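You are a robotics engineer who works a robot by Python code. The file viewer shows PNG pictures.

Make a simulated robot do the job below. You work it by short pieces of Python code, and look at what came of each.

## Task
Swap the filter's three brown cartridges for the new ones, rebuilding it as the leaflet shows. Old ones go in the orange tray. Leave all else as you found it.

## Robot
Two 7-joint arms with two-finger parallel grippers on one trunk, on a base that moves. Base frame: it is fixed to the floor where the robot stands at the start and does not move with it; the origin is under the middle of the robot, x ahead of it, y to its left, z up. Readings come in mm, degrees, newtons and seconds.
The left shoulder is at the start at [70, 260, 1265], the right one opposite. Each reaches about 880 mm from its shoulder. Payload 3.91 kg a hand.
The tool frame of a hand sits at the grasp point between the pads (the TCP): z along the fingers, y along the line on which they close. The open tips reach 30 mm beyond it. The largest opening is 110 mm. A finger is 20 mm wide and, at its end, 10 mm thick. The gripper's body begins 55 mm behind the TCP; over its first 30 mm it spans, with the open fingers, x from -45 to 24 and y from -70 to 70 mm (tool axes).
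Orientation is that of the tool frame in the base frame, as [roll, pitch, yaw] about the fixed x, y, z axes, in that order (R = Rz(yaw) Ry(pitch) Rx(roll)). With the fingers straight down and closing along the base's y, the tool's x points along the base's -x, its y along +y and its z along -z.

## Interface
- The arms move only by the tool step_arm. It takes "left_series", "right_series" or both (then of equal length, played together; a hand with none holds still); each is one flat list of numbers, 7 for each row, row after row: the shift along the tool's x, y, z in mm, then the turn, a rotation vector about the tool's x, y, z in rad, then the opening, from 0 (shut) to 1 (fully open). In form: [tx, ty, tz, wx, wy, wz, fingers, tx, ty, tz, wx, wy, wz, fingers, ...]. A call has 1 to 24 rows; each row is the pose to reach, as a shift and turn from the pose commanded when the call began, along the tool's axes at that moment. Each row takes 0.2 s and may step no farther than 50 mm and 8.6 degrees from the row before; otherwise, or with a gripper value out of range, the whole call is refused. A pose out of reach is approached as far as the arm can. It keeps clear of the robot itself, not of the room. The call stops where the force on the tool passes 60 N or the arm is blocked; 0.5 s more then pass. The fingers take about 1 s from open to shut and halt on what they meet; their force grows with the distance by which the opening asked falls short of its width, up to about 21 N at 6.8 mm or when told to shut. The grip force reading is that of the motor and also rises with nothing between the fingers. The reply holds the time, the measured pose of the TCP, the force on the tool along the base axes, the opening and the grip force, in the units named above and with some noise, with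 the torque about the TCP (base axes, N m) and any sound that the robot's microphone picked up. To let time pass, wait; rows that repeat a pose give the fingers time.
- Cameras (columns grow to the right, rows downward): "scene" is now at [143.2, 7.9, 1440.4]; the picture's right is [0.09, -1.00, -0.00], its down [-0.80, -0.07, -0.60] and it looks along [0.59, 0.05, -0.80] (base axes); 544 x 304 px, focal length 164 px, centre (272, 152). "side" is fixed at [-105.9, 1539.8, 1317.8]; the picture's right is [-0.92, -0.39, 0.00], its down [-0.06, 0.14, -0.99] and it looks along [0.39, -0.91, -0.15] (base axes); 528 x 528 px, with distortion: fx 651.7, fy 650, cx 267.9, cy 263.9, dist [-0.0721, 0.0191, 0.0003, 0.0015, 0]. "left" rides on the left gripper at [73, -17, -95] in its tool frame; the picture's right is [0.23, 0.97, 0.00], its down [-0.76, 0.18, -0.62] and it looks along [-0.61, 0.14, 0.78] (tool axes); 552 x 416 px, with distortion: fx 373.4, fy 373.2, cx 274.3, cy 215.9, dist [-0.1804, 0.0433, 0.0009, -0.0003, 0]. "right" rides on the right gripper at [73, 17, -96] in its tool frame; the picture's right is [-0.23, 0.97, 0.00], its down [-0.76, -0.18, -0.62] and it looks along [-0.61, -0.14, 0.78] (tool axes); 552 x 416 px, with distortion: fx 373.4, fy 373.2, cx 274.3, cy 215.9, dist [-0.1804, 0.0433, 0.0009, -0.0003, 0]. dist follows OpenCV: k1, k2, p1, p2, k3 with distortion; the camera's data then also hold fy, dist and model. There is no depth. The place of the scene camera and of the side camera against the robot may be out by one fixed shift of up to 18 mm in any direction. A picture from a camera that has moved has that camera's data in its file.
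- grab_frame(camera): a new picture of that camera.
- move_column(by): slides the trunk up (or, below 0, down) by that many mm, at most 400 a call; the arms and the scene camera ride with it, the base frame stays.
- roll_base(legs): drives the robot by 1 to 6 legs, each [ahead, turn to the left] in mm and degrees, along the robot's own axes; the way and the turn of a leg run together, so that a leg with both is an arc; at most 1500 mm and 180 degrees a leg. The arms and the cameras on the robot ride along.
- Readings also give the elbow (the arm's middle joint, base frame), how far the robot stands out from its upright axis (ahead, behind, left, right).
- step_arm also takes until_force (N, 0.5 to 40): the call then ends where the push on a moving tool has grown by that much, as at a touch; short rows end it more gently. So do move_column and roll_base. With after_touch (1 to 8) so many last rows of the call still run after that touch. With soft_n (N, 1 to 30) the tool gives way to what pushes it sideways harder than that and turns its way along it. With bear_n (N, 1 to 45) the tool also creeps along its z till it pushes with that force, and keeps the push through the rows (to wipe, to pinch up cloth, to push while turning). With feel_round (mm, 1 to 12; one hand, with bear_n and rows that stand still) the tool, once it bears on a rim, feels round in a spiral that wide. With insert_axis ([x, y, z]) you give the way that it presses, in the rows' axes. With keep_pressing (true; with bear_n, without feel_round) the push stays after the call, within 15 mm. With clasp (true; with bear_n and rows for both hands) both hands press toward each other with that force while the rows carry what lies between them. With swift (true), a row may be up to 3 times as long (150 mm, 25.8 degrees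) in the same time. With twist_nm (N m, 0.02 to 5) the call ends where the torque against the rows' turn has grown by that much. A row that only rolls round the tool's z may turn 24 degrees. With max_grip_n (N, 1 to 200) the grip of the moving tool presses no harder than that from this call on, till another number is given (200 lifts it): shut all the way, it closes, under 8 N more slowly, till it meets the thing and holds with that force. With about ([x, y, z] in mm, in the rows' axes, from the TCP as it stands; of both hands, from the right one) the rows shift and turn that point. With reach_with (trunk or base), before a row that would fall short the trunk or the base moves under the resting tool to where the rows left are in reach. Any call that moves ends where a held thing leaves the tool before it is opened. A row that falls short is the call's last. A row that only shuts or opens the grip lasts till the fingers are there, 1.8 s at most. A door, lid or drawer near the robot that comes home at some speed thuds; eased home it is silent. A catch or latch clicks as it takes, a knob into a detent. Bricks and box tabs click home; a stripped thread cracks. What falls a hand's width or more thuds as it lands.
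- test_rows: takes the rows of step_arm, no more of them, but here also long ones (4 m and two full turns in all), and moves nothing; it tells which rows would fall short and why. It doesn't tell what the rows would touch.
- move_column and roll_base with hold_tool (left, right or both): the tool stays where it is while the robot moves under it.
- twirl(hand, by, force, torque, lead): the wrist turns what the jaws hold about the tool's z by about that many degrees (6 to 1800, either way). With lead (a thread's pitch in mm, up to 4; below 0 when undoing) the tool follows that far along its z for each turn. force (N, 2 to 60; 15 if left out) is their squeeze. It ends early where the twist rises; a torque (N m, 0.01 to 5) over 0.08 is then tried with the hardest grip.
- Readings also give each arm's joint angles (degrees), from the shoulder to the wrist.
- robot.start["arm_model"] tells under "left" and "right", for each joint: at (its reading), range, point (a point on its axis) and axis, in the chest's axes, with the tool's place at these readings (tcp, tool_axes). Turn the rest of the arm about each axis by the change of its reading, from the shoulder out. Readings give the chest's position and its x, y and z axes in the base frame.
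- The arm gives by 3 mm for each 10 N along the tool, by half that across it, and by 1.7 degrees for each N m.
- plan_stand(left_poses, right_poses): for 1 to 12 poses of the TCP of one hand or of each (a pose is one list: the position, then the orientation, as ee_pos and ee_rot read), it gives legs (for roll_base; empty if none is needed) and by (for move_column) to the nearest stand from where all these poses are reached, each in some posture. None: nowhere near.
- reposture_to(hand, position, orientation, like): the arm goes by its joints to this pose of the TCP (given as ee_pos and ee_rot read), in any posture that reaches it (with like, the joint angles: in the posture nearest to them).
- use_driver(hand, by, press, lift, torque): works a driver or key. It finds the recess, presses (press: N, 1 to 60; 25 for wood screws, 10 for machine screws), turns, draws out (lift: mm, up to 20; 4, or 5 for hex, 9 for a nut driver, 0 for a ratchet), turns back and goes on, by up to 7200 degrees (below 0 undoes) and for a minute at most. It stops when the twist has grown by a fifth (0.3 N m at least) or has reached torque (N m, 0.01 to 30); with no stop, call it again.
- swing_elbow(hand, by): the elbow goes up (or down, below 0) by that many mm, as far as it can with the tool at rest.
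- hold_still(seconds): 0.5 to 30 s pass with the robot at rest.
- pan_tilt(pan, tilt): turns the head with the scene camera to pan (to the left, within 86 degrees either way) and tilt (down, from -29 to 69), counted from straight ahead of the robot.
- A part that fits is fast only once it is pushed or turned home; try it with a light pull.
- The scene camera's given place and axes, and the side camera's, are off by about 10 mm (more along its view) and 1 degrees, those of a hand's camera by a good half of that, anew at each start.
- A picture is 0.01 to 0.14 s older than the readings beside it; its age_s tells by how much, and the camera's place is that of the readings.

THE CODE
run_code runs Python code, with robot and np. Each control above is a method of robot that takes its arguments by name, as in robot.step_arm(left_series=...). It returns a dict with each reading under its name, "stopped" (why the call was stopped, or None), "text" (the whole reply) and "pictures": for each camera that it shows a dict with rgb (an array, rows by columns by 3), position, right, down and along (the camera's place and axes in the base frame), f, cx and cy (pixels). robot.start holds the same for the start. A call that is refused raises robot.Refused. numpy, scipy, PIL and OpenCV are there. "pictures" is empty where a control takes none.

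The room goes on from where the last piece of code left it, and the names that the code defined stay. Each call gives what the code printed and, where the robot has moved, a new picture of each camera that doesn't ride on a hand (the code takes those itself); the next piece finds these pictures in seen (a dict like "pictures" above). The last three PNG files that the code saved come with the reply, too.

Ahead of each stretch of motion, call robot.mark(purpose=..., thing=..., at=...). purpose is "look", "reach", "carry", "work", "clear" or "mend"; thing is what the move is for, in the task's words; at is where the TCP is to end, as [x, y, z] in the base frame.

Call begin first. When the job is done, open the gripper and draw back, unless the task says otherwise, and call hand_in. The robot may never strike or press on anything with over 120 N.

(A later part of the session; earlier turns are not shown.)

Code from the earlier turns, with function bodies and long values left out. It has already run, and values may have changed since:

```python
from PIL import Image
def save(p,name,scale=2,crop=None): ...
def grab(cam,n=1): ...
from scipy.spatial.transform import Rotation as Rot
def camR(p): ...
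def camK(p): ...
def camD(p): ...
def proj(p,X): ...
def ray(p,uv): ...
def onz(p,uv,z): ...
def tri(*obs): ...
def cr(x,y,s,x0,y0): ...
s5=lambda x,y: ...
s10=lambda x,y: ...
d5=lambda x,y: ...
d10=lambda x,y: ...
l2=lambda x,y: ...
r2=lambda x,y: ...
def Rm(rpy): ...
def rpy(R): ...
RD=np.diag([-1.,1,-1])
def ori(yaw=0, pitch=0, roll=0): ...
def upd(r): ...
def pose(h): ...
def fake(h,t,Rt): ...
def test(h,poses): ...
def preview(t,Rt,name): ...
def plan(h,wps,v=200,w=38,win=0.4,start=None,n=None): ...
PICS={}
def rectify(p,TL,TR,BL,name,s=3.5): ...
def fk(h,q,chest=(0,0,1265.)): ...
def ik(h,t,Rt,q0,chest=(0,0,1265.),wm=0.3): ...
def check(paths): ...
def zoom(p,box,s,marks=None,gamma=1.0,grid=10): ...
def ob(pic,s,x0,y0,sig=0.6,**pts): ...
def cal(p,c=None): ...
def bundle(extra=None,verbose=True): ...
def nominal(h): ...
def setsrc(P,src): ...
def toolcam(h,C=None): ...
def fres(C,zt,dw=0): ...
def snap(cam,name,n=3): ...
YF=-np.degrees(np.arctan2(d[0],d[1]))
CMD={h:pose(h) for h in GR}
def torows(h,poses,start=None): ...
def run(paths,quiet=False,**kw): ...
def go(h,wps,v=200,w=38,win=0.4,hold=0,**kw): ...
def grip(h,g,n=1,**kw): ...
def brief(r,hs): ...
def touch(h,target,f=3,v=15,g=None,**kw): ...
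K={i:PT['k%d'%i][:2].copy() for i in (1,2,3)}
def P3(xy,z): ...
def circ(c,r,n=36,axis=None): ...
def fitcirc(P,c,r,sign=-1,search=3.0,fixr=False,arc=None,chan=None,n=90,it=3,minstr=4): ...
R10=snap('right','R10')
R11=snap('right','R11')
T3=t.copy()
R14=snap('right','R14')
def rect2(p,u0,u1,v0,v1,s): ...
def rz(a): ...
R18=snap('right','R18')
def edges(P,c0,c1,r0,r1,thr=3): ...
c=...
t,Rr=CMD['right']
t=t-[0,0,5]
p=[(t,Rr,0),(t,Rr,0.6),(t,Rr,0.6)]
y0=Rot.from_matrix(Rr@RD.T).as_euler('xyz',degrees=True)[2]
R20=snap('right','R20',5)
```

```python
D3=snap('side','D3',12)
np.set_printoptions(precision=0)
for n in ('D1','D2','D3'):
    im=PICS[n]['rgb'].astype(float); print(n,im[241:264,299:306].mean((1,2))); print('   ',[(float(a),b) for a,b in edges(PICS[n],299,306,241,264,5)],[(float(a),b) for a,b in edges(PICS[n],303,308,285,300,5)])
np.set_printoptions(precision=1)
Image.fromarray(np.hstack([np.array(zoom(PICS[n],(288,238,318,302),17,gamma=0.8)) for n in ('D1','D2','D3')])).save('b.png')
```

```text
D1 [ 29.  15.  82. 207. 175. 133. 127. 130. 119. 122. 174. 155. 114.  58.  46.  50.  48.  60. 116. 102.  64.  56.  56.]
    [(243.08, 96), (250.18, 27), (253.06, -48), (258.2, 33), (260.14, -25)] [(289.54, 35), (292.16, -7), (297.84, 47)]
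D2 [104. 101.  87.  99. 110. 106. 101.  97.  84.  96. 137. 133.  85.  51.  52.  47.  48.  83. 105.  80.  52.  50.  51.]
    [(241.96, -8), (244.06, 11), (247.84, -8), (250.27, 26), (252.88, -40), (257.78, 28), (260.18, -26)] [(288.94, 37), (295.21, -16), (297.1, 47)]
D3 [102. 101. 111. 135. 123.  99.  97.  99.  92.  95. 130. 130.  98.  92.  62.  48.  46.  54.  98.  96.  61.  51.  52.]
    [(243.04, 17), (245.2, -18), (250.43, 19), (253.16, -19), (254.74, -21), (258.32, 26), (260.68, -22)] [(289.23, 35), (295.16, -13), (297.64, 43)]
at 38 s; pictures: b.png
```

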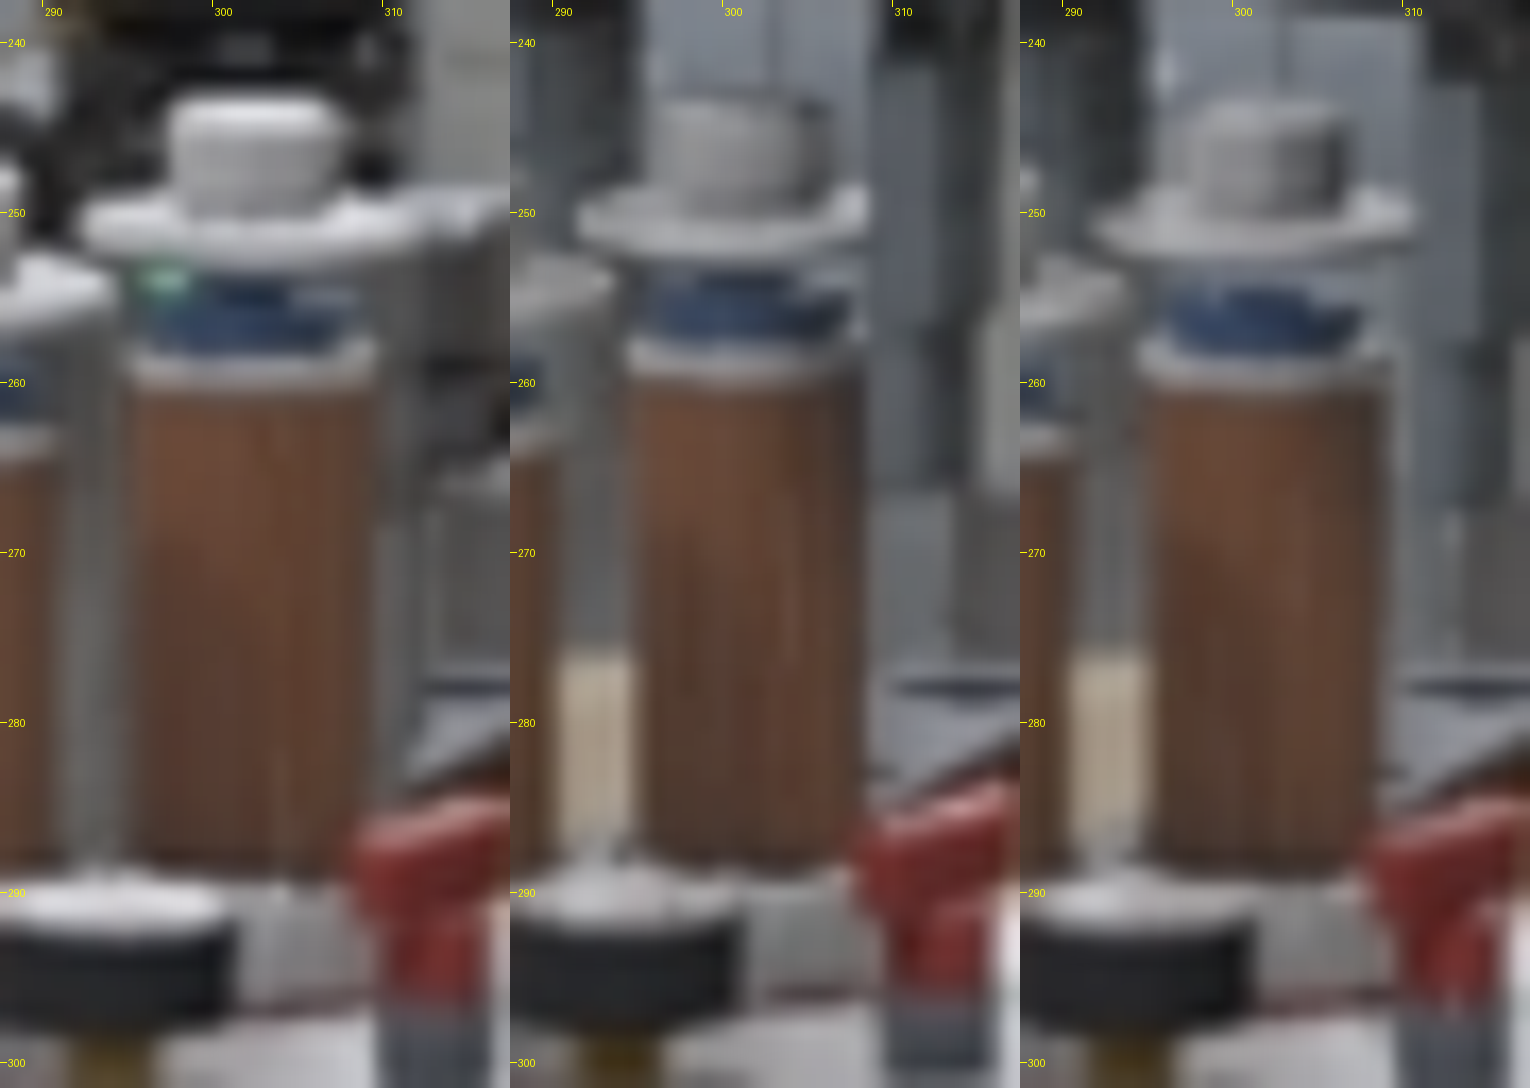

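```python
np.set_printoptions(precision=2)
def T0(P):
    q=fake(P['cam'],np.zeros(3),RD); q['cam']=P['cam']; q['rgb']=P['rgb']; return q   # frame: TCP at origin, fingers down, yaw 0 (camera at -x)
ims=[]
for n,dx in (('R10',0),('R11',0),('R15',0),('R16',0),('R17',0),('R18',0),('R19',0),('R20',1.6)):
    Q=T0(PICS[n]); y=0 if dx==0 else 1.5
    a=fitcirc(Q,[-1+dx,y,-11],19.5,sign=-1,search=2,fixr=True,arc=(140,225),n=60)
    b=fitcirc(Q,[-1.5+dx,y,12.5],27.5,sign=1,search=1.5,fixr=True,arc=(120,245),n=90,minstr=2)
    c=fitcirc(Q,[-1+dx,y,-118],28.6,sign=-1,search=2,fixr=True,arc=(135,230),n=60,chan=(0,.5,.5),minstr=2)
    print(n,'cart',a[0][:2],a[2],'lid',b[0][:2],b[2],'collar',c[0][:2],c[2],'lid-cart',(b[0]-a[0])[:2])
    if n in('R11','R20'): ims.append(np.array(zoom(Q,(160,20,390,260),3.6,[a[3],b[3],c[3]],grid=0)))
Image.fromarray(np.hstack(ims)).save('a.png'); np.set_printoptions(precision=1)
```

```text
R10 cart [-2.12 -0.72] 60 lid [-0.09 -0.13] 36 collar [ 0.37 -0.89] 56 lid-cart [2.03 0.59]
R11 cart [-1.99 -0.2 ] 60 lid [0.04 0.31] 33 collar [ 0.44 -0.15] 55 lid-cart [2.03 0.51]
R15 cart [-2.21 -0.11] 60 lid [-0.12  0.4 ] 41 collar [ 0.36 -0.1 ] 56 lid-cart [2.09 0.51]
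R16 cart [-2.26 -0.06] 60 lid [-0.1  0.4] 42 collar [ 0.38 -0.34] 53 lid-cart [2.16 0.46]
R17 cart [-2.41  0.02] 60 lid [-0.02  0.57] 49 collar [ 0.49 -0.16] 55 lid-cart [2.39 0.56]
R18 cart [-2.63  0.09] 59 lid [-0.83 -0.7 ] 42 collar [0.54 0.05] 57 lid-cart [ 1.8  -0.79]
R19 cart [-2.66  0.12] 59 lid [-0.94 -0.28] 38 collar [ 0.64 -0.41] 59 lid-cart [ 1.72 -0.4 ]
R20 cart [0.03 2.05] 60 lid [-1.93  1.73] 43 collar [2.28 1.43] 59 lid-cart [-1.96 -0.32]
at 38 s; pictures: a.png
```

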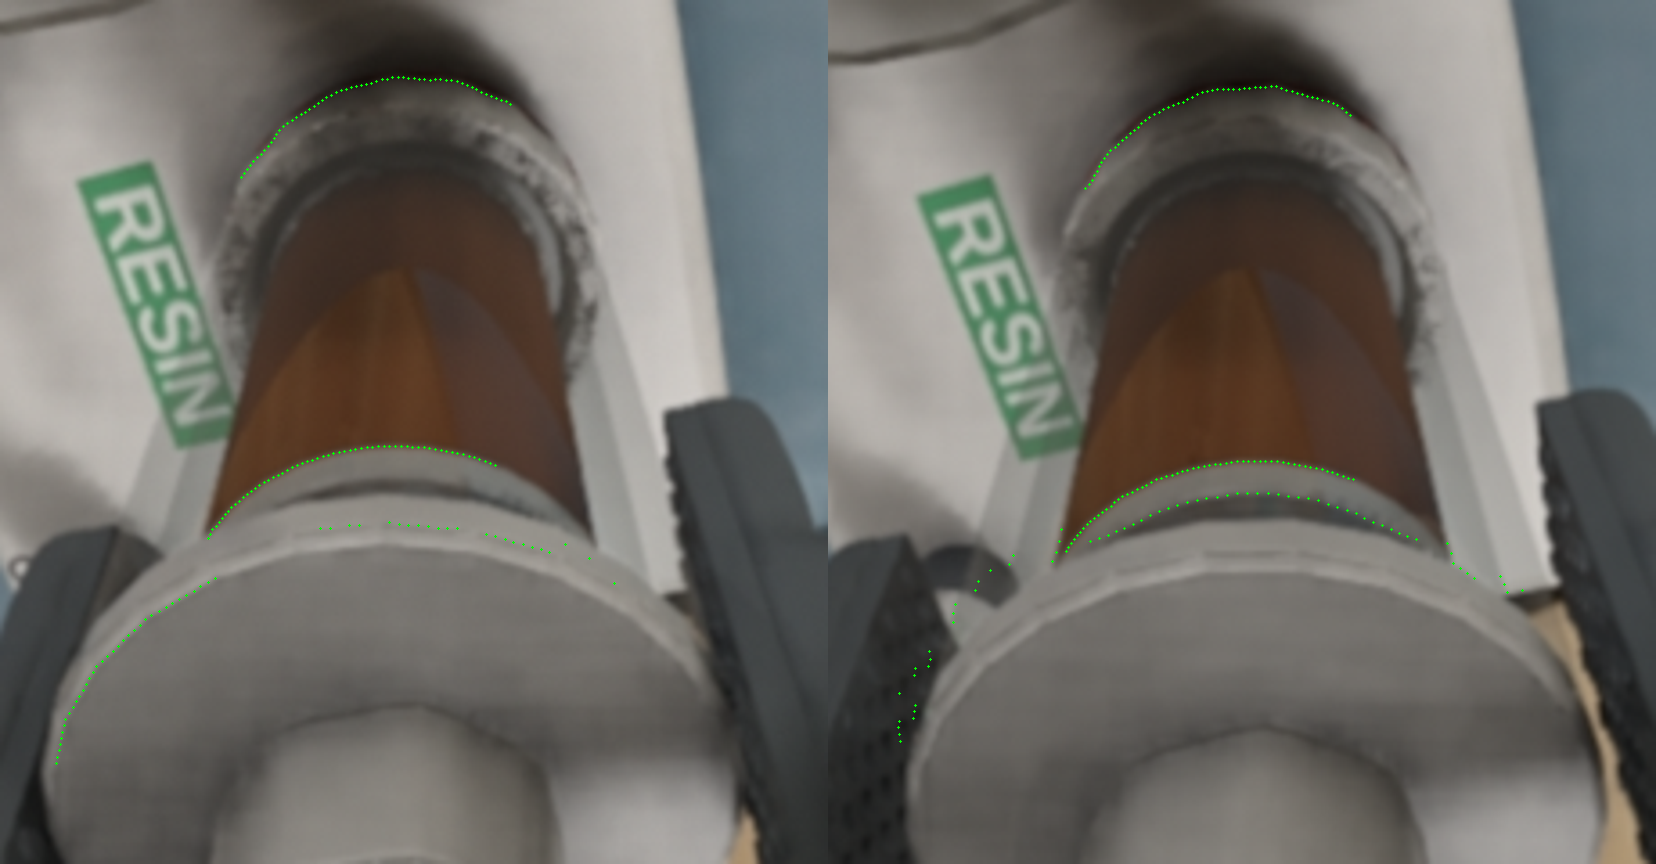

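```python
np.set_printoptions(precision=2)
ims=[]
for n,dx,y in (('R10',0,-.5),('R11',0,0),('R15',-.2,0),('R17',-.2,0),('R19',-.4,0),('R20',2.3,2)):
    Q=T0(PICS[n])
    a=fitcirc(Q,[-2+dx,y,-11],19.5,sign=-1,search=1,fixr=True,arc=(140,215),n=60)
    b=fitcirc(Q,[-0.6+dx,y,12.5],25.7,sign=1,search=.8,fixr=True,arc=(145,215),n=90,minstr=2,it=1)
    b2=fitcirc(Q,[-1+dx,y,7.],28.4,sign=-1,search=1.2,fixr=True,arc=(158,182),n=40,minstr=2,it=1)
    print(n,'cart',a[0][:2],a[2],'lid',b[0][:2],b[2],'lid-cart',(b[0]-a[0])[:2],(b2[0]-a[0])[:2])
    if n in('R11','R20'): ims.append(np.array(zoom(Q,(160,100,390,340),3.6,[a[3],b[3],b2[3]],grid=0)))
Image.fromarray(np.hstack(ims)).save('a.png'); np.set_printoptions(precision=1)
```

```text
R10 cart [-2.1  -0.62] 60 lid [-0.66 -1.28] 90 lid-cart [ 1.44 -0.66] [-0.1  5.1]
R11 cart [-1.97 -0.08] 60 lid [-0.51 -0.8 ] 90 lid-cart [ 1.47 -0.72] [-0.16  5.15]
R15 cart [-2.2  -0.03] 60 lid [-0.75 -0.74] 90 lid-cart [ 1.45 -0.71] [-0.05  4.8 ]
R17 cart [-2.39  0.1 ] 60 lid [-0.82 -0.69] 90 lid-cart [ 1.57 -0.79] [-0.09  5.18]
R19 cart [-2.65  0.17] 60 lid [-0.94 -0.43] 83 lid-cart [ 1.71 -0.59] [-0.03  4.99]
R20 cart [0.04 2.17] 60 lid [2.21 1.54] 82 lid-cart [ 2.17 -0.64] [-0.02 -4.72]
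at 38 s; pictures: a.png
```

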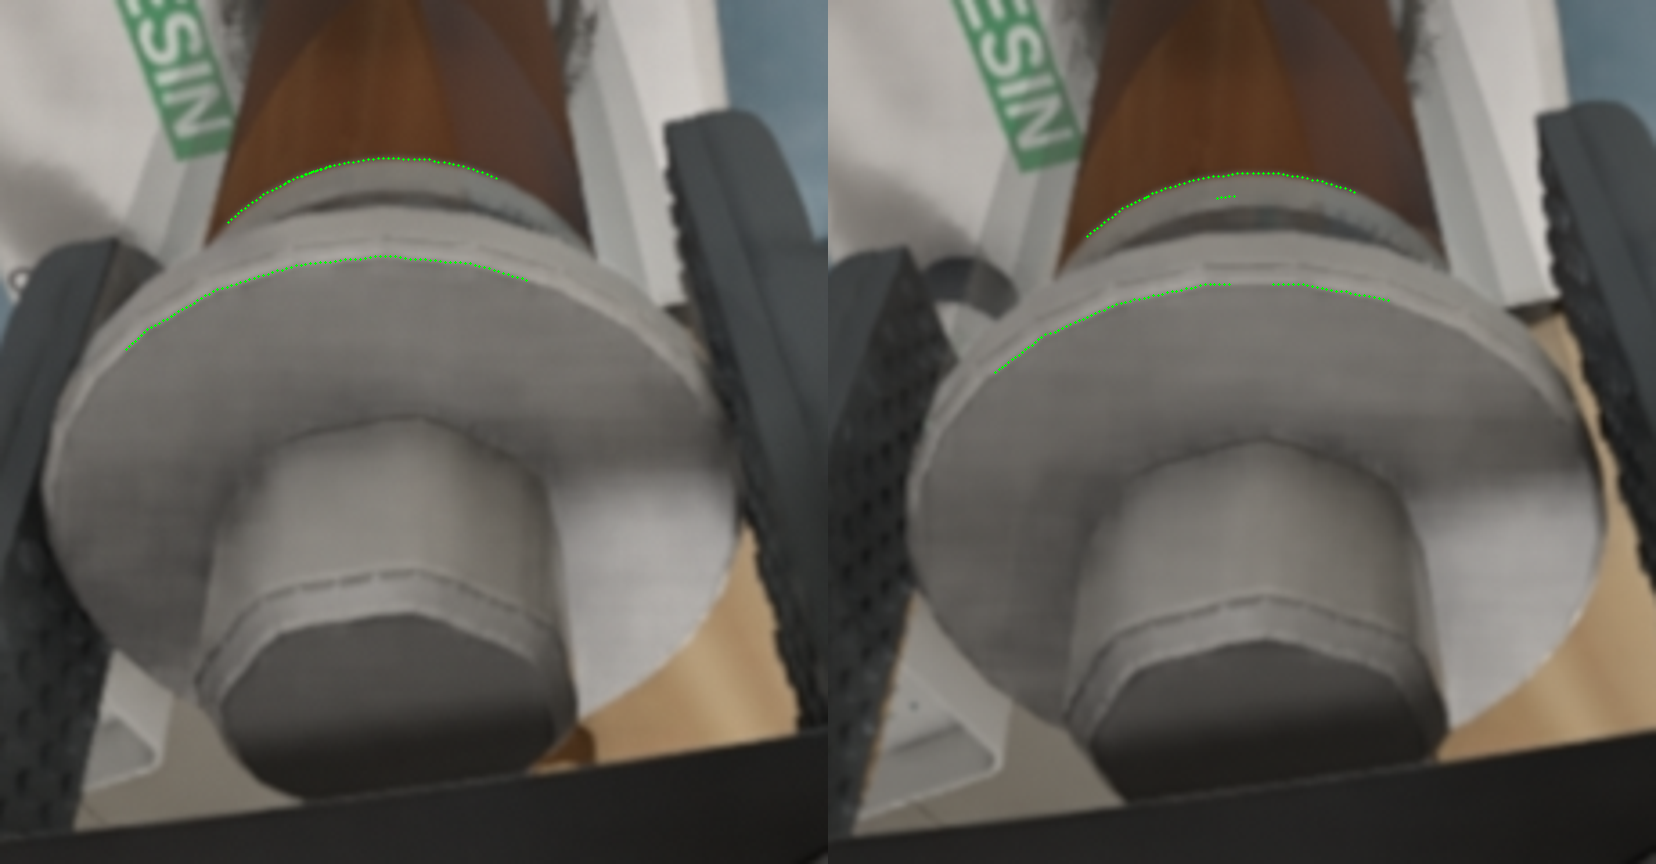

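```python
t,Rt=pose('right'); tgt=t+Rt@np.array([-0.9,2.2,0]); tgt[2]=1035.5; CMD['right']=(t,Rt)
robot.mark(purpose='work',thing='clear housing at RESIN: unscrew it',at=(tgt+[0,0,6]).tolist())
r=run({'right':[(tgt,ori(YF-90),0.6)]})
def sync(h):
    CMD[h]=pose(h)
r=upd(robot.twirl(hand='right',by=-720,force=18,lead=-3)); sync('right'); brief(r,['right'])
R21=snap('right','R21')
Image.fromarray(np.hstack([np.array(zoom(p,(100,0,450,350),2.2,gamma=0.8,grid=0)) for p in (R20,R21)])).save('a.png')
```

```text
right pos [ 510.5 -193.2 1034.1] rpy [   0.2    0.4 -104.7] F [-0.2, -0.1, -0.4] M [0.0, 0.01, 0.02] w 65.6 gf 0.1 q [ 113   24 -120  107  -65   14  -85]
   t 39.7 cz 1263.7 stopped: None 
right pos [ 511.2 -194.3 1041.3] rpy [  -0.5   -0.1 -105.1] F [0.5, 0.0, 0.6] M [-0.02, 0.02, -0.01] w 71.5 gf 0.0 q [ 104   27 -103  105  -81   11  -88]
   t 94.8 cz 1258.5 stopped: None ['fingers rolled: -720.0', 'strokes: 5']
at 95 s; pictures: scene, side, a.png
```

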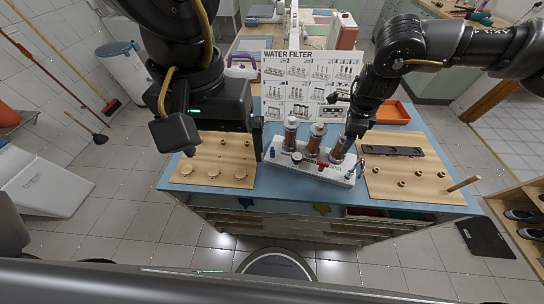

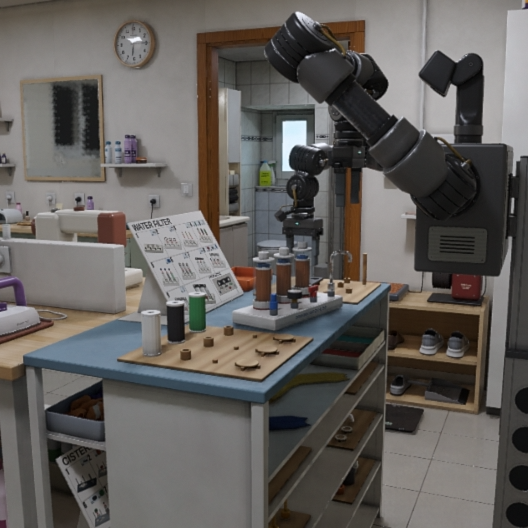

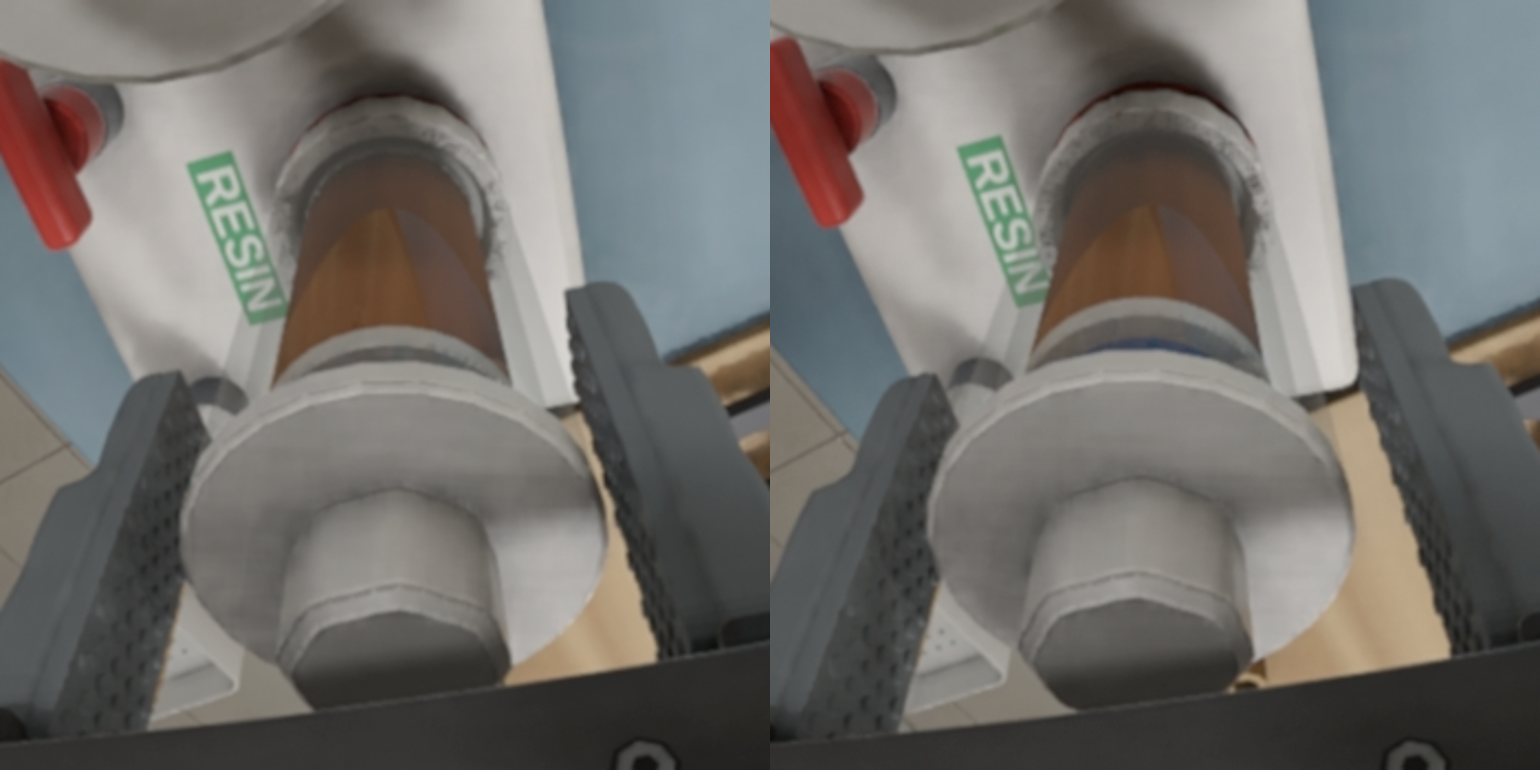

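```python
np.set_printoptions(precision=2)
def hmeas(P,dx=0,y=0,dzc=0,dzl=0):
    Q=T0(P)
    a=fitcirc(Q,[-2+dx,y,-11+dzc],19.5,sign=-1,search=2,fixr=True,arc=(140,215),n=60)
    b=fitcirc(Q,[-0.6+dx,y,12.5+dzl],25.7,sign=1,search=1.2,fixr=True,arc=(145,215),n=90,minstr=2,it=2)
    c=fitcirc(Q,[.4+dx,y,-118+dzl],28.6,sign=-1,search=2,fixr=True,arc=(135,230),n=60,chan=(0,.5,.5),minstr=2)
    print('cart',a[0],a[2],'lid',b[0],b[2],'collar',c[0],c[2]); return Q,[a[3],b[3],c[3]]
hmeas(R11); Q,m=hmeas(R21,0,0,-7); zoom(Q,(160,20,390,300),3.6,m,grid=0).save('a.png'); np.set_printoptions(precision=1)
def yawof(R): 
    y=Rot.from_matrix(R@RD.T).as_euler('xyz',degrees=True)[2]; return y
def ease(total,vmax=23.):
    for n in range(3,40):
        w=np.ones(n); w[0]=w[-1]=.4; w[1]=w[-2]=.8
        if abs(total)*w.max()/w.sum()<=vmax: return np.cumsum(w)/w.sum()
t,Rr=CMD['right']; y0=yawof(Rr)
p=[(t,ori(y0+(-325-y0)*s),0.62) for s in ease(-325-y0)]; print(len(p))
def torows(h,poses,start=None):
    t0,R0_=start if start else CMD[h]; out=[]; prev=np.zeros(3)
    for t,Rr,g in poses:
        w=Rot.from_matrix(R0_.T@Rr).as_rotvec(); n=np.linalg.norm(w)
        if n>1e-6:
            c=[w*(n+2*np.pi*k)/n for k in(-1,0,1)]; w=min(c,key=lambda x:np.linalg.norm(x-prev))
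        prev=w; out+=list(R0_.T@(np.array(t,float)-t0))+list(w)+[float(np.clip(g,0,1))]
    return [float(x) for x in out]
print(np.array(torows('right',p)).reshape(-1,7)[:,3:6].T*57.3)
print(check({'right':p}))
```

```text
cart [ -1.97  -0.08 -11.  ] 60 lid [-0.51 -0.86 12.5 ] 90 collar [   0.44   -0.14 -118.  ] 55
cart [ -1.59  -0.36 -18.  ] 60 lid [-0.13 -1.4  12.5 ] 90 collar [   0.05    0.28 -118.  ] 59
12
[[ -0.5  -0.5  -0.4  -0.4  -0.3  -0.2  -0.1  -0.    0.1   0.3   0.4   0.5]
 [  0.1   0.2   0.3   0.4   0.5   0.5   0.6   0.7   0.8   0.8   0.9   0.9]
 [  8.5  25.4  46.5  67.7  88.8 110.  131.1 152.2 173.4 194.5 211.5 219.9]]
every row is in reach
at 95 s; pictures: scene, side, a.png
```

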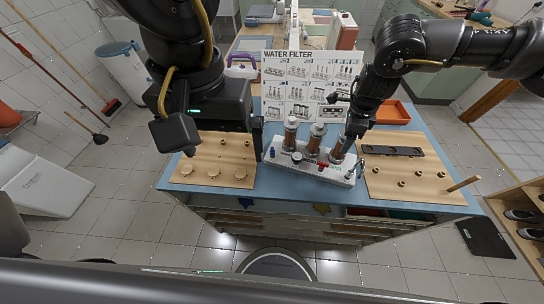

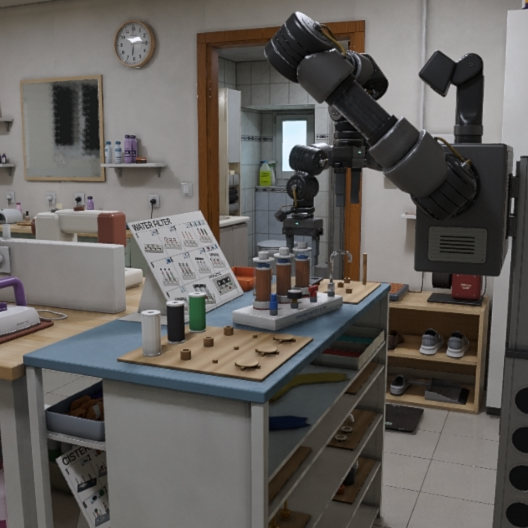

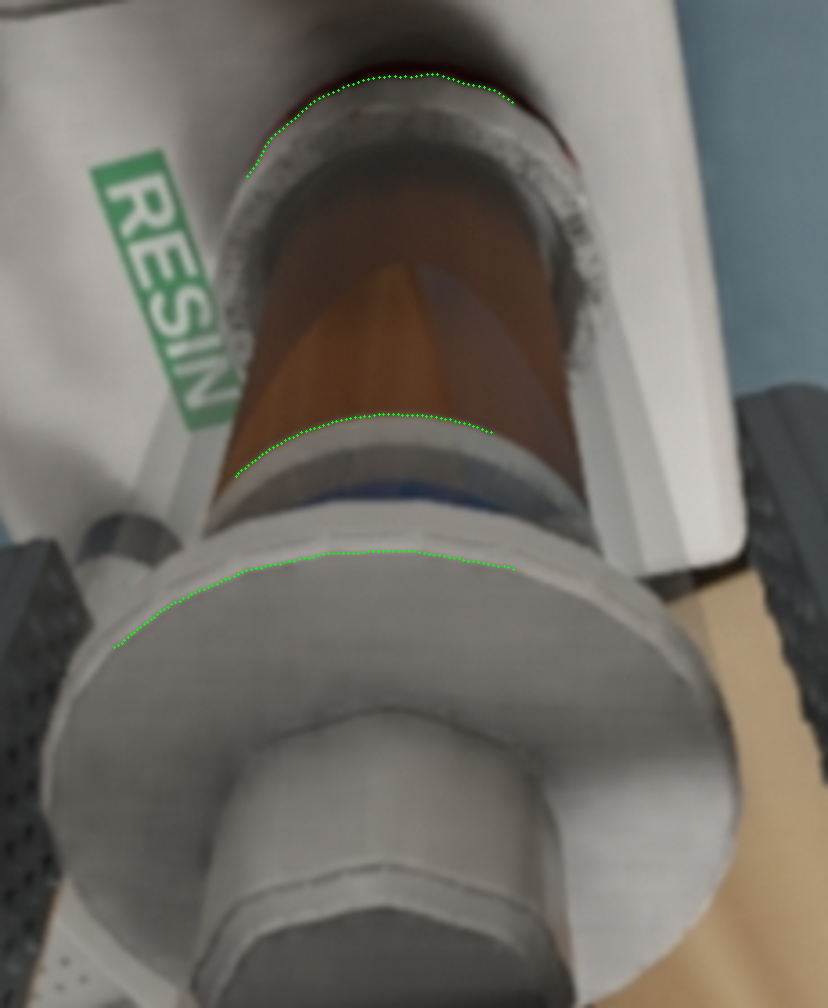

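```python
def Rz(a): return Rot.from_euler('z',a,degrees=True).as_matrix()
def rollrows(t,Rr,ang,g,dz=lambda s:0,vmax=23.):
    # ang>0: anticlockwise seen from above (pure roll about the tool axis); dz upward along the tool axis
    return [(t-Rr[:,2]*dz(s),Rr@Rz(-ang*s),g) for s in ease(ang,vmax)]
t,Rr=CMD['right']; y0=yawof(Rr)
p=rollrows(t,Rr,-325-y0,0.62); p.append((p[-1][0],p[-1][1],0))
r=run({'right':p})
t,Rr=CMD['right']
p=rollrows(t,Rr,280,0,lambda s:4*min(1,s*5)+3*280/360*s); p+=[p[-1]]*2
r=run({'right':p})
R22=snap('right','R22'); zoom(R22,(100,0,450,350),2.2,gamma=0.8,grid=0).save('a.png')
```

```text
right pos [ 510.9 -193.3 1042.1] rpy [ 0.5  0.4 35. ] F [-2.5, 3.2, -0.1] M [0.01, -0.03, 0.0] w 55.9 gf 20.9 q [ 111   26 -114  106  -71   14  134]
   t 98.5 cz 1260.6 stopped: None 
right pos [ 511.9 -194.2 1048. ] rpy [ -0.2   0.5 -44.8] F [-0.5, -0.5, -1.7] M [0.01, 0.0, 0.01] w 55.9 gf 21.0 q [ 118   22 -126  108  -60   18 -143]
   t 102.0 cz 1260.6 stopped: None
at 102 s; pictures: scene, side, a.png
```

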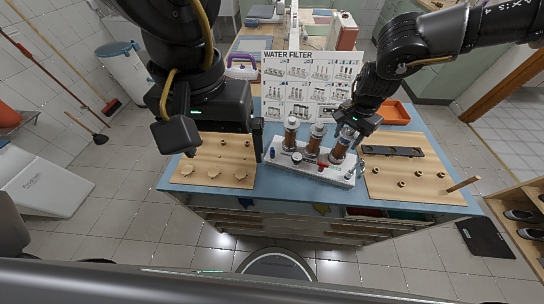

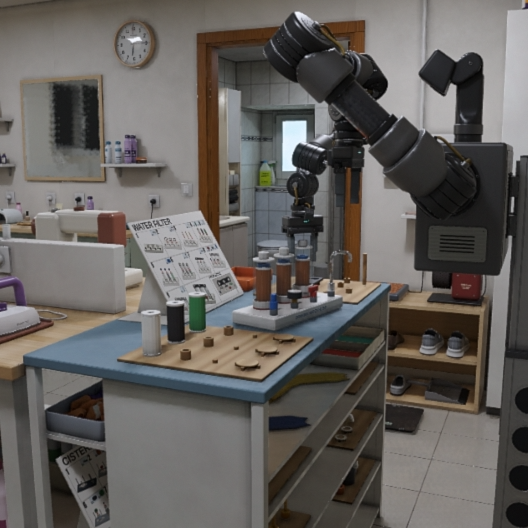

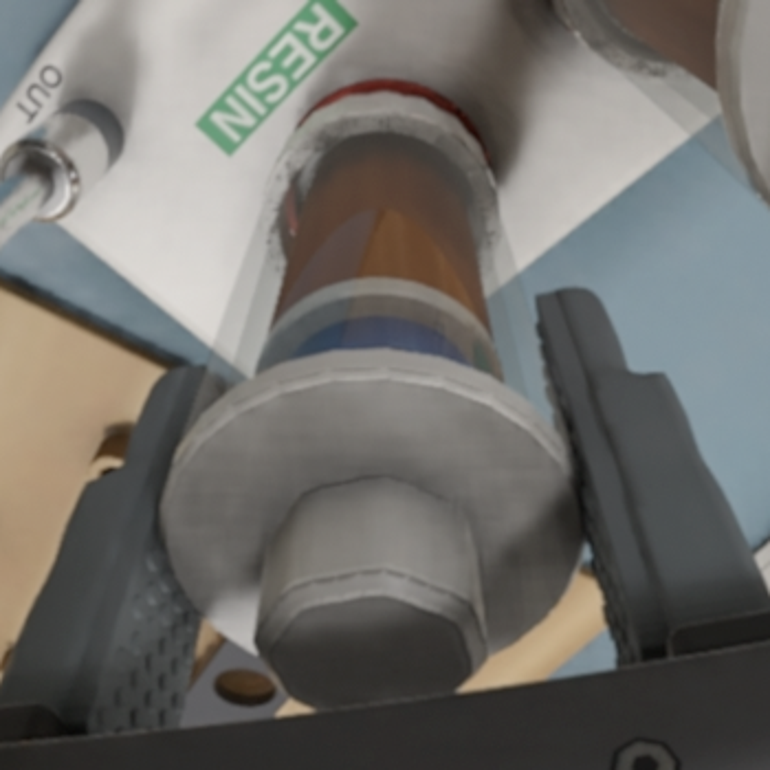

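```python
HP={3:np.array([418,-348.]),2:np.array([418,-500.])}
robot.mark(purpose='carry',thing='clear housing from RESIN to the right board',at=P3(HP[3],1002).tolist())
t,Rr=CMD['right']; c=np.array([511,-194.])
r=go('right',[(P3(c,1060),ori(-45),0,60),(P3(c,1195),None,0,140),(P3([470,-300],1185),ori(-70),0),(P3(HP[3],1120),ori(-90),0),(P3(HP[3],1014),None,0,150)],v=200)
r=touch('right',P3(HP[3],990),2.5,15)
R23=snap('right','R23'); zoom(R23,(0,0,552,416),2,gamma=0.8,grid=0).save('a.png')
D4=snap('side','D4',6); zoom(D4,(240,235,380,325),10,gamma=.8).save('b.png')
```

```text
right pos [ 417.9 -348.6 1013.5] rpy [ -0.   -0.1 -89.9] F [-0.3, -0.6, -1.1] M [0.0, 0.04, 0.01] w 55.9 gf 21.0 q [ 118   51 -128  127  -67    5 -108]
   t 106.0 cz 1260.9 stopped: None 
right pos [ 419.9 -349.7 1001.5] rpy [ -0.1  -0.1 -90. ] F [-0.2, 0.3, -1.5] M [0.01, 0.01, -0.01] w 55.9 gf 21.3 q [ 116   50 -128  126  -67    4 -109]
   t 107.8 cz 1260.8 stopped: stopped in row 6 (right hand): the force on the tool changed by as much as was asked; the commanded pose now lies on the row's line, as far along as the tool got ["stopped in row 6 (right hand): the force on the tool changed by as much as was asked; the commanded pose now lies on the row's line, as far along as the tool got"]
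at 108 s; pictures: scene, side, a.png, b.png
```

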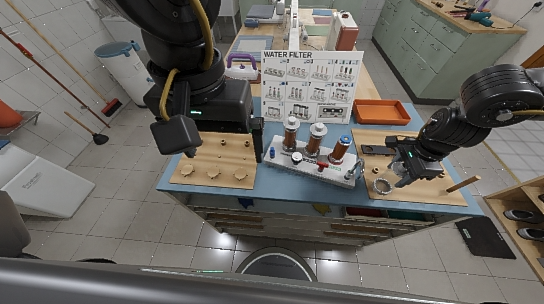

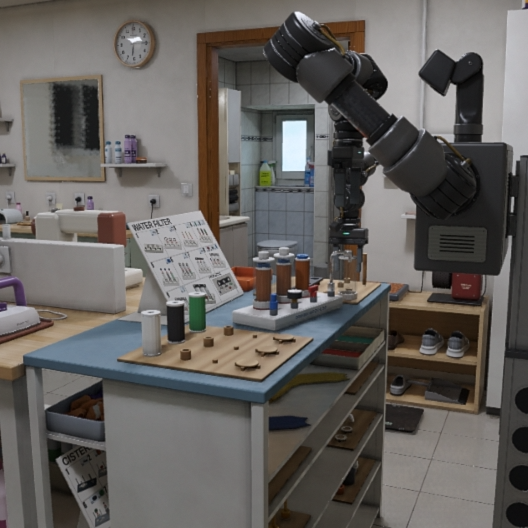

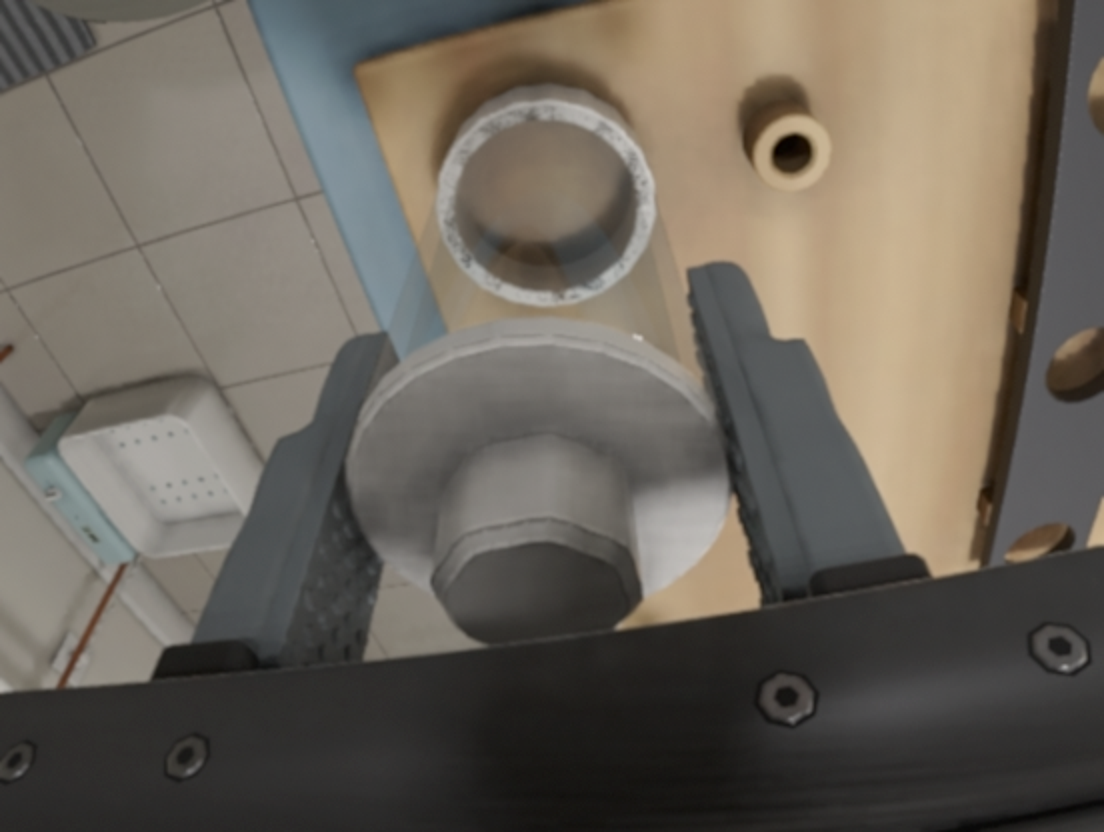

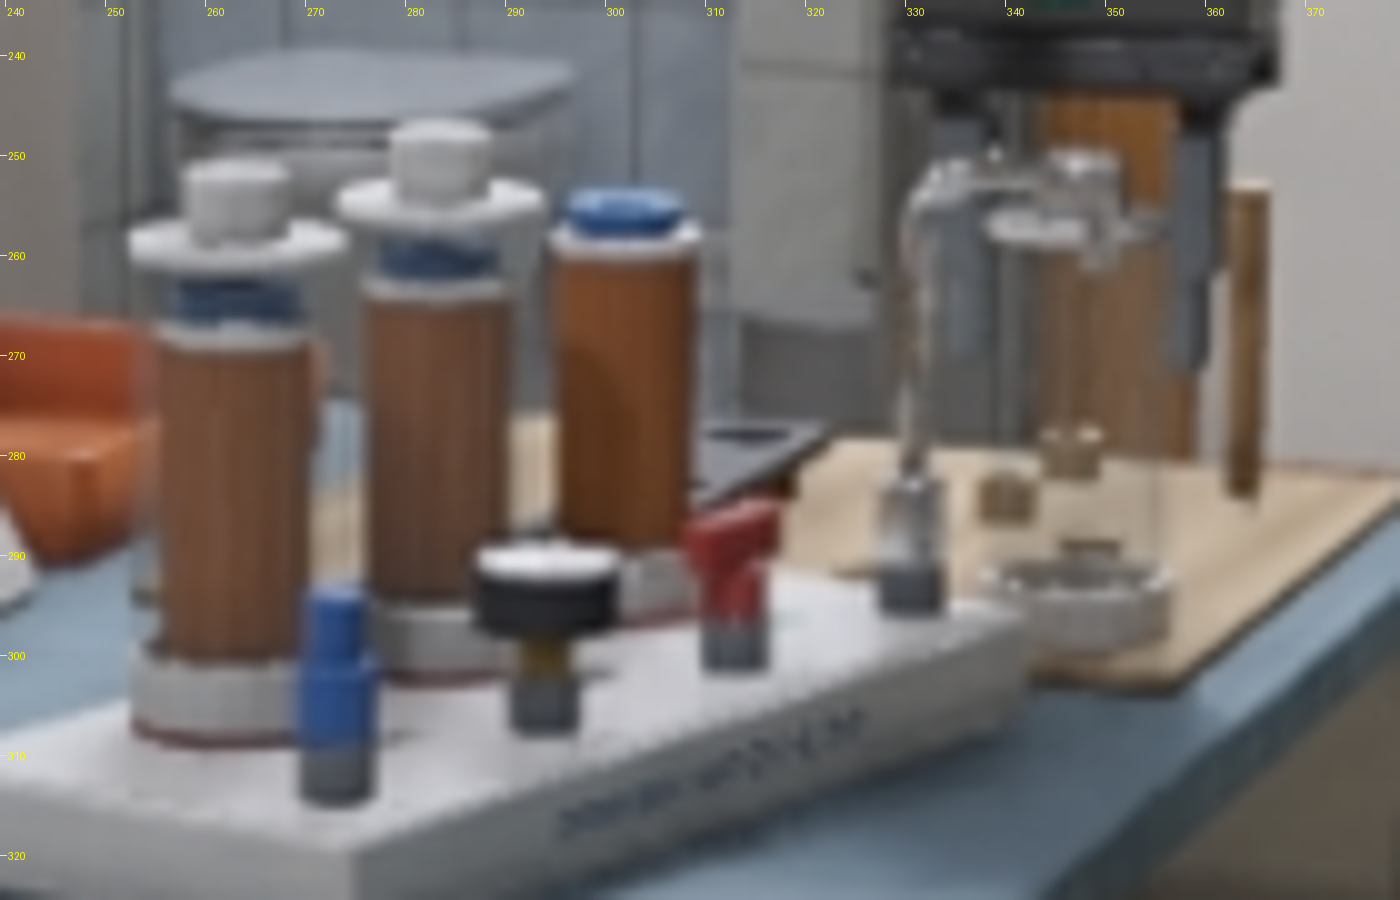

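```python
HPARK={3:pose('right')}
robot.mark(purpose='clear',thing='clear housing from RESIN',at=P3(HP[3],1110).tolist())
r=grip('right',0.68,quiet=True); R24=snap('right','R24')
robot.mark(purpose='reach',thing='clear housing at CARBON',at=P3(K[2],1035).tolist())
t,Rr=CMD['right']
r=go('right',[(P3(t,1100),None,0.68,150),([450,-300,1135],ori(-170),0.7),([500,-190,1135],ori(-260),0.7),(P3(K[2]+[1,0],1118),ori(-335),0.7)],v=220,w=85,hold=1,swift=True)
R25=snap('right','R25')
c,rr,nn,uv=fitcirc(R25,P3(K[2],1047.5),28.8); print(c,rr,nn); 
zoom(R25,(0,0,552,416),2.5,[uv,proj(cal(R25),circ(P3(c,914),28.6))],gamma=0.8,grid=0).save('a.png')
```

```text
right pos [ 532.  -103.1 1117.7] rpy [-0.2  0.1 25.2] F [0.5, 0.1, -0.8] M [0.01, 0.02, -0.02] w 77.1 gf 0.0 q [ 118   12 -112   95  -72   26  147]
   t 113.2 cz 1260.4 stopped: None 
[ 536.  -104.3 1047.5] 28.533940960606085 65
at 113 s; pictures: scene, side, a.png
```

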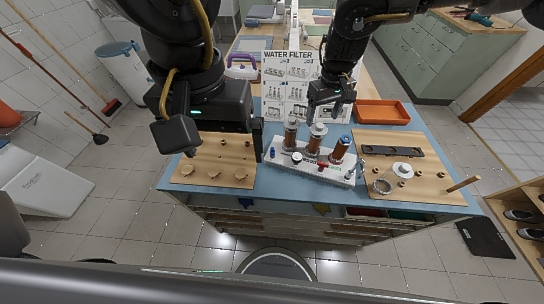

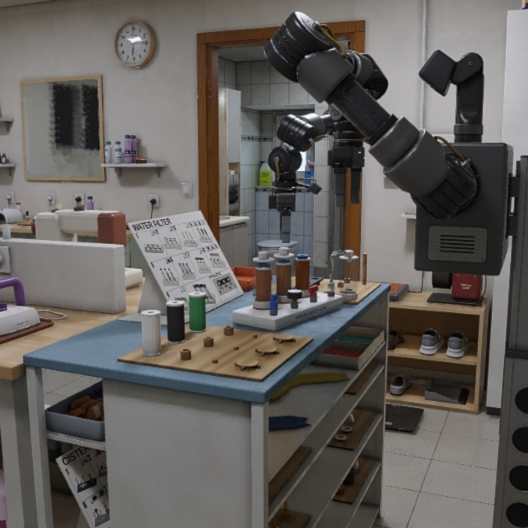

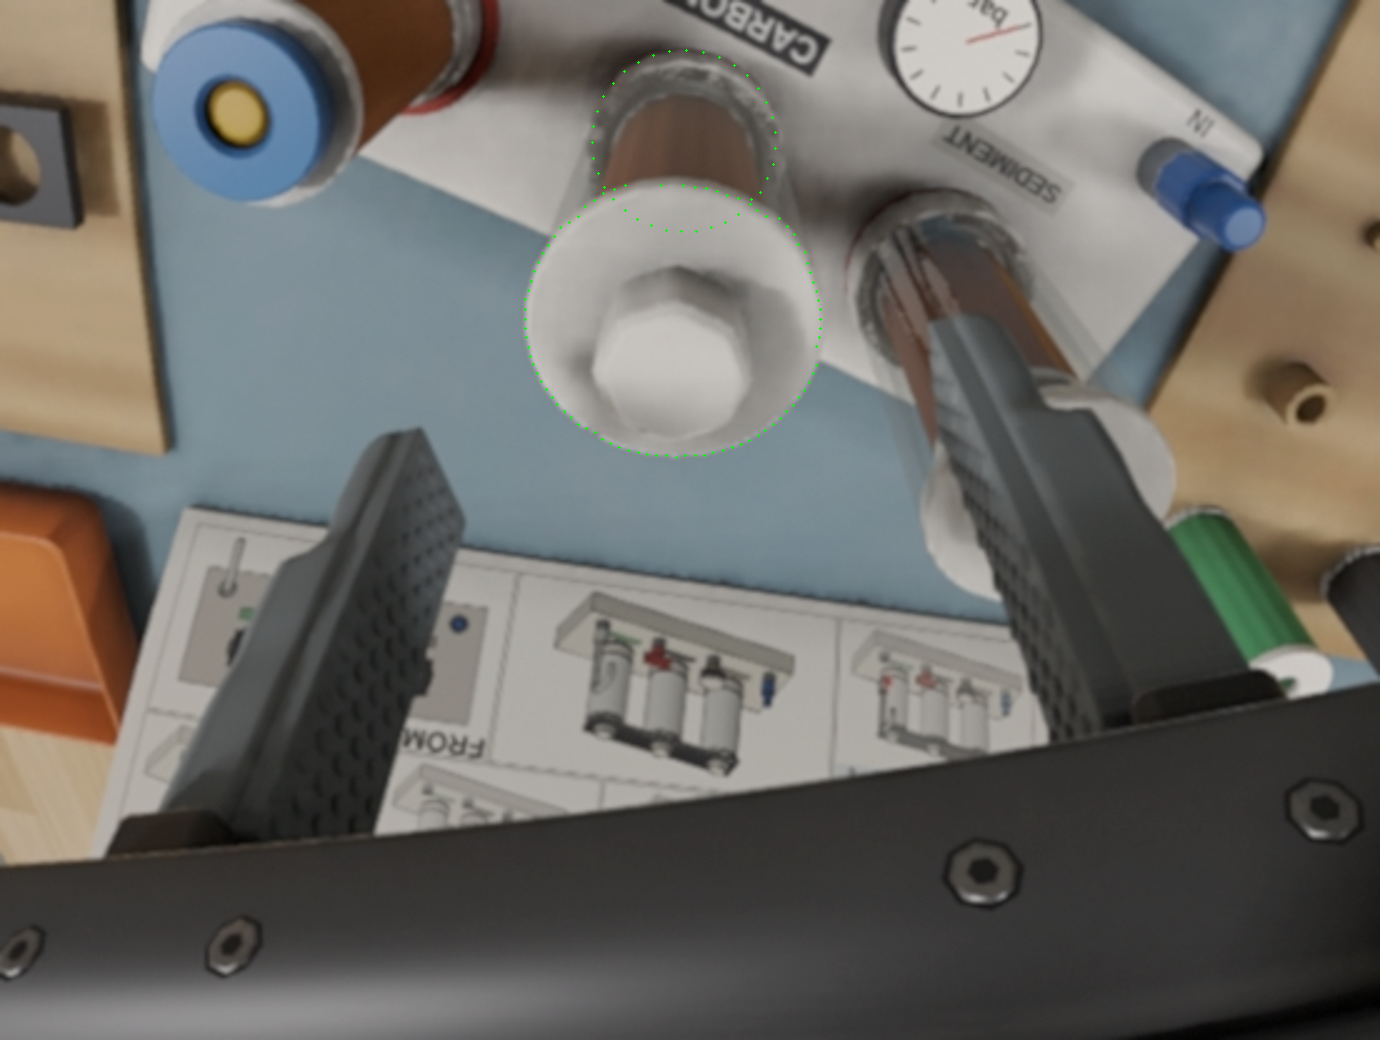

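```python
K[2]=c[:2].copy(); sync('right')
r=go('right',[(P3(K[2],1035),ori(-335),0.62)],v=130,hold=1)
R26=snap('right','R26'); np.set_printoptions(precision=2); Q,m=hmeas(R26); zoom(Q,(160,20,390,300),3.6,m,grid=0).save('a.png'); np.set_printoptions(precision=1)
```

```text
right pos [ 535.  -104.3 1035.9] rpy [-0.  -0.2 24.6] F [0.0, 0.3, -0.5] M [-0.01, 0.01, -0.03] w 68.1 gf 0.1 q [ 110   11 -116   95  -67   17  148]
   t 115.3 cz 1260.3 stopped: None 
cart [ -2.76  -0.02 -11.  ] 60 lid [-1.12 -0.64 12.5 ] 87 collar [  -0.89   -0.89 -118.  ] 56
at 115 s; pictures: scene, side, a.png
```

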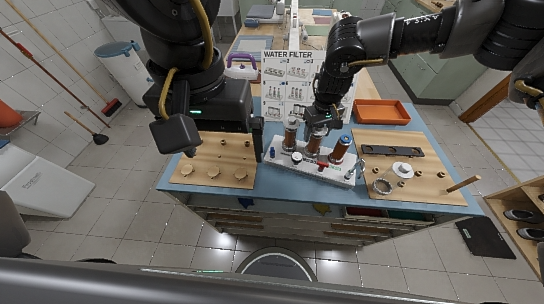

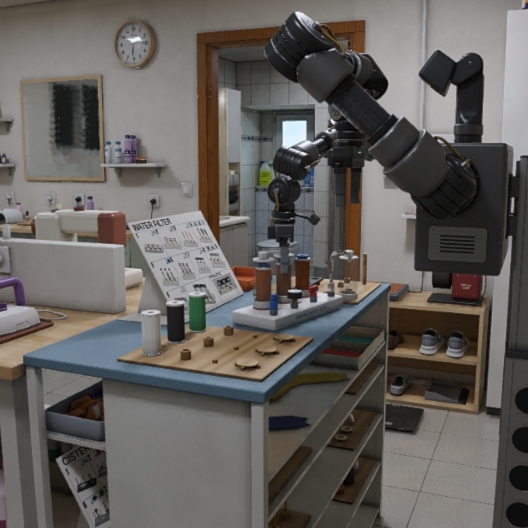

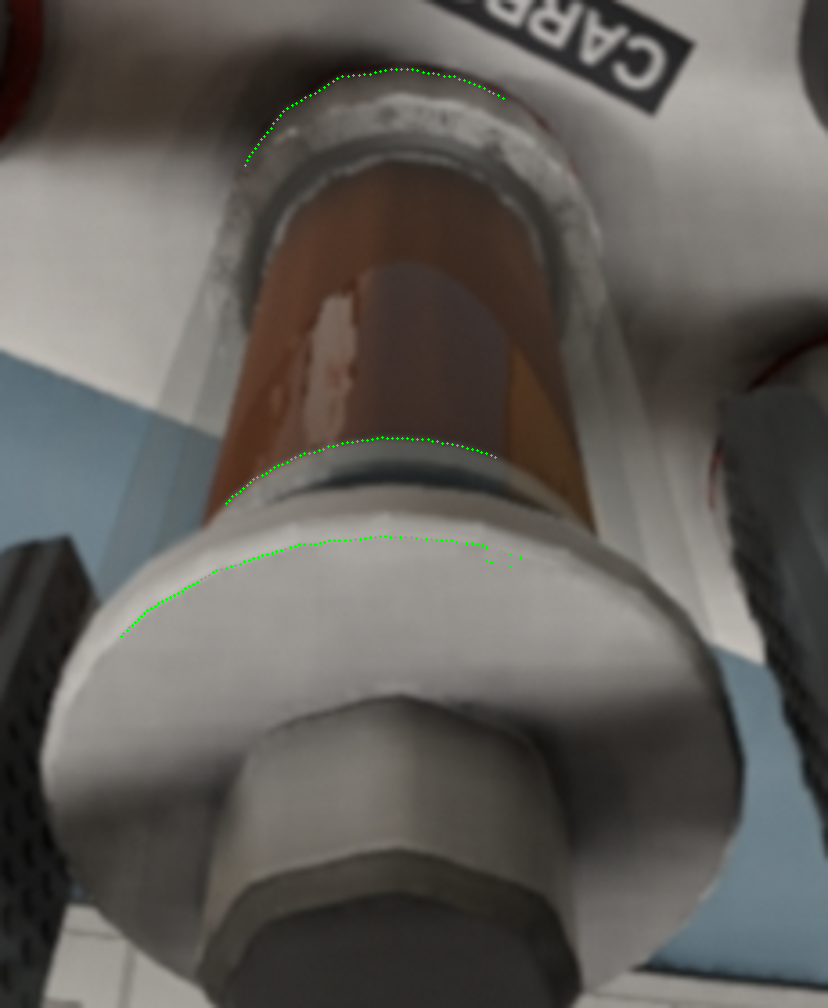

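```python
def stroke_off(h,ang=300,pull=0,slow=False):
    t,Rr=CMD[h]
    if slow:
        A=[2,6,14,27]; rest=ang-27; w=np.r_[.85,np.ones(int(np.ceil(rest/23.))-1),.8,.4]; A+=list(27+rest*np.cumsum(w)/w.sum())
    else: A=list(ang*ease(ang))
    p=[(t,Rr,0)]+[(t-Rr[:,2]*(3*a/360+pull*min(1,a/60)),Rr@Rz(-a),0) for a in A]
    if pull: p+=[p[-1]]*2
    return run({h:p},twist_nm=0.9) if slow else run({h:p})
def rewind(h,ang,g=0.62,dz=0):
    t,Rr=CMD[h]; t=t+[0,0,dz]; return run({h:[(t,Rr,g)]+rollrows(t,Rr,ang,g)})
robot.mark(purpose='work',thing='clear housing at CARBON: unscrew it',at=P3(K[2],1048).tolist())
r=stroke_off('right',300,slow=True)
R27=snap('right','R27'); np.set_printoptions(precision=2); Q,m=hmeas(R27,dzc=-2.5); np.set_printoptions(precision=1)
if not r['stopped']:
    r=rewind('right',-300)
    R28=snap('right','R28'); np.set_printoptions(precision=2); Q,m=hmeas(R28,dzc=-2.5); np.set_printoptions(precision=1)
zoom(Q,(160,20,390,300),3,m,grid=0).save('a.png')
```

```text
right pos [ 534.9 -106.4 1037.1] rpy [  0.   -0.1 -34.8] F [-0.4, -2.7, 1.4] M [-0.27, -0.02, -0.04] w 55.9 gf 21.1 q [ 118    7 -130   97  -50   23 -146]
   t 120.0 cz 1259.1 stopped: None 
cart [ -2.93  -0.12 -13.5 ] 60 lid [-1.42 -0.8  12.5 ] 90 collar [  -0.83   -0.32 -118.  ] 51
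right pos [ 534.8 -104.3 1038.2] rpy [ 0.2 -0.2 24.5] F [0.7, 0.0, -0.5] M [0.04, 0.01, 0.02] w 68.0 gf 0.0 q [ 109   12 -113   95  -69   17  148]
   t 123.9 cz 1259.9 stopped: None 
cart [ -2.78  -0.11 -13.5 ] 60 lid [-1.23 -0.67 12.5 ] 88 collar [  -0.83   -0.77 -118.  ] 60
at 124 s; pictures: scene, side, a.png
```

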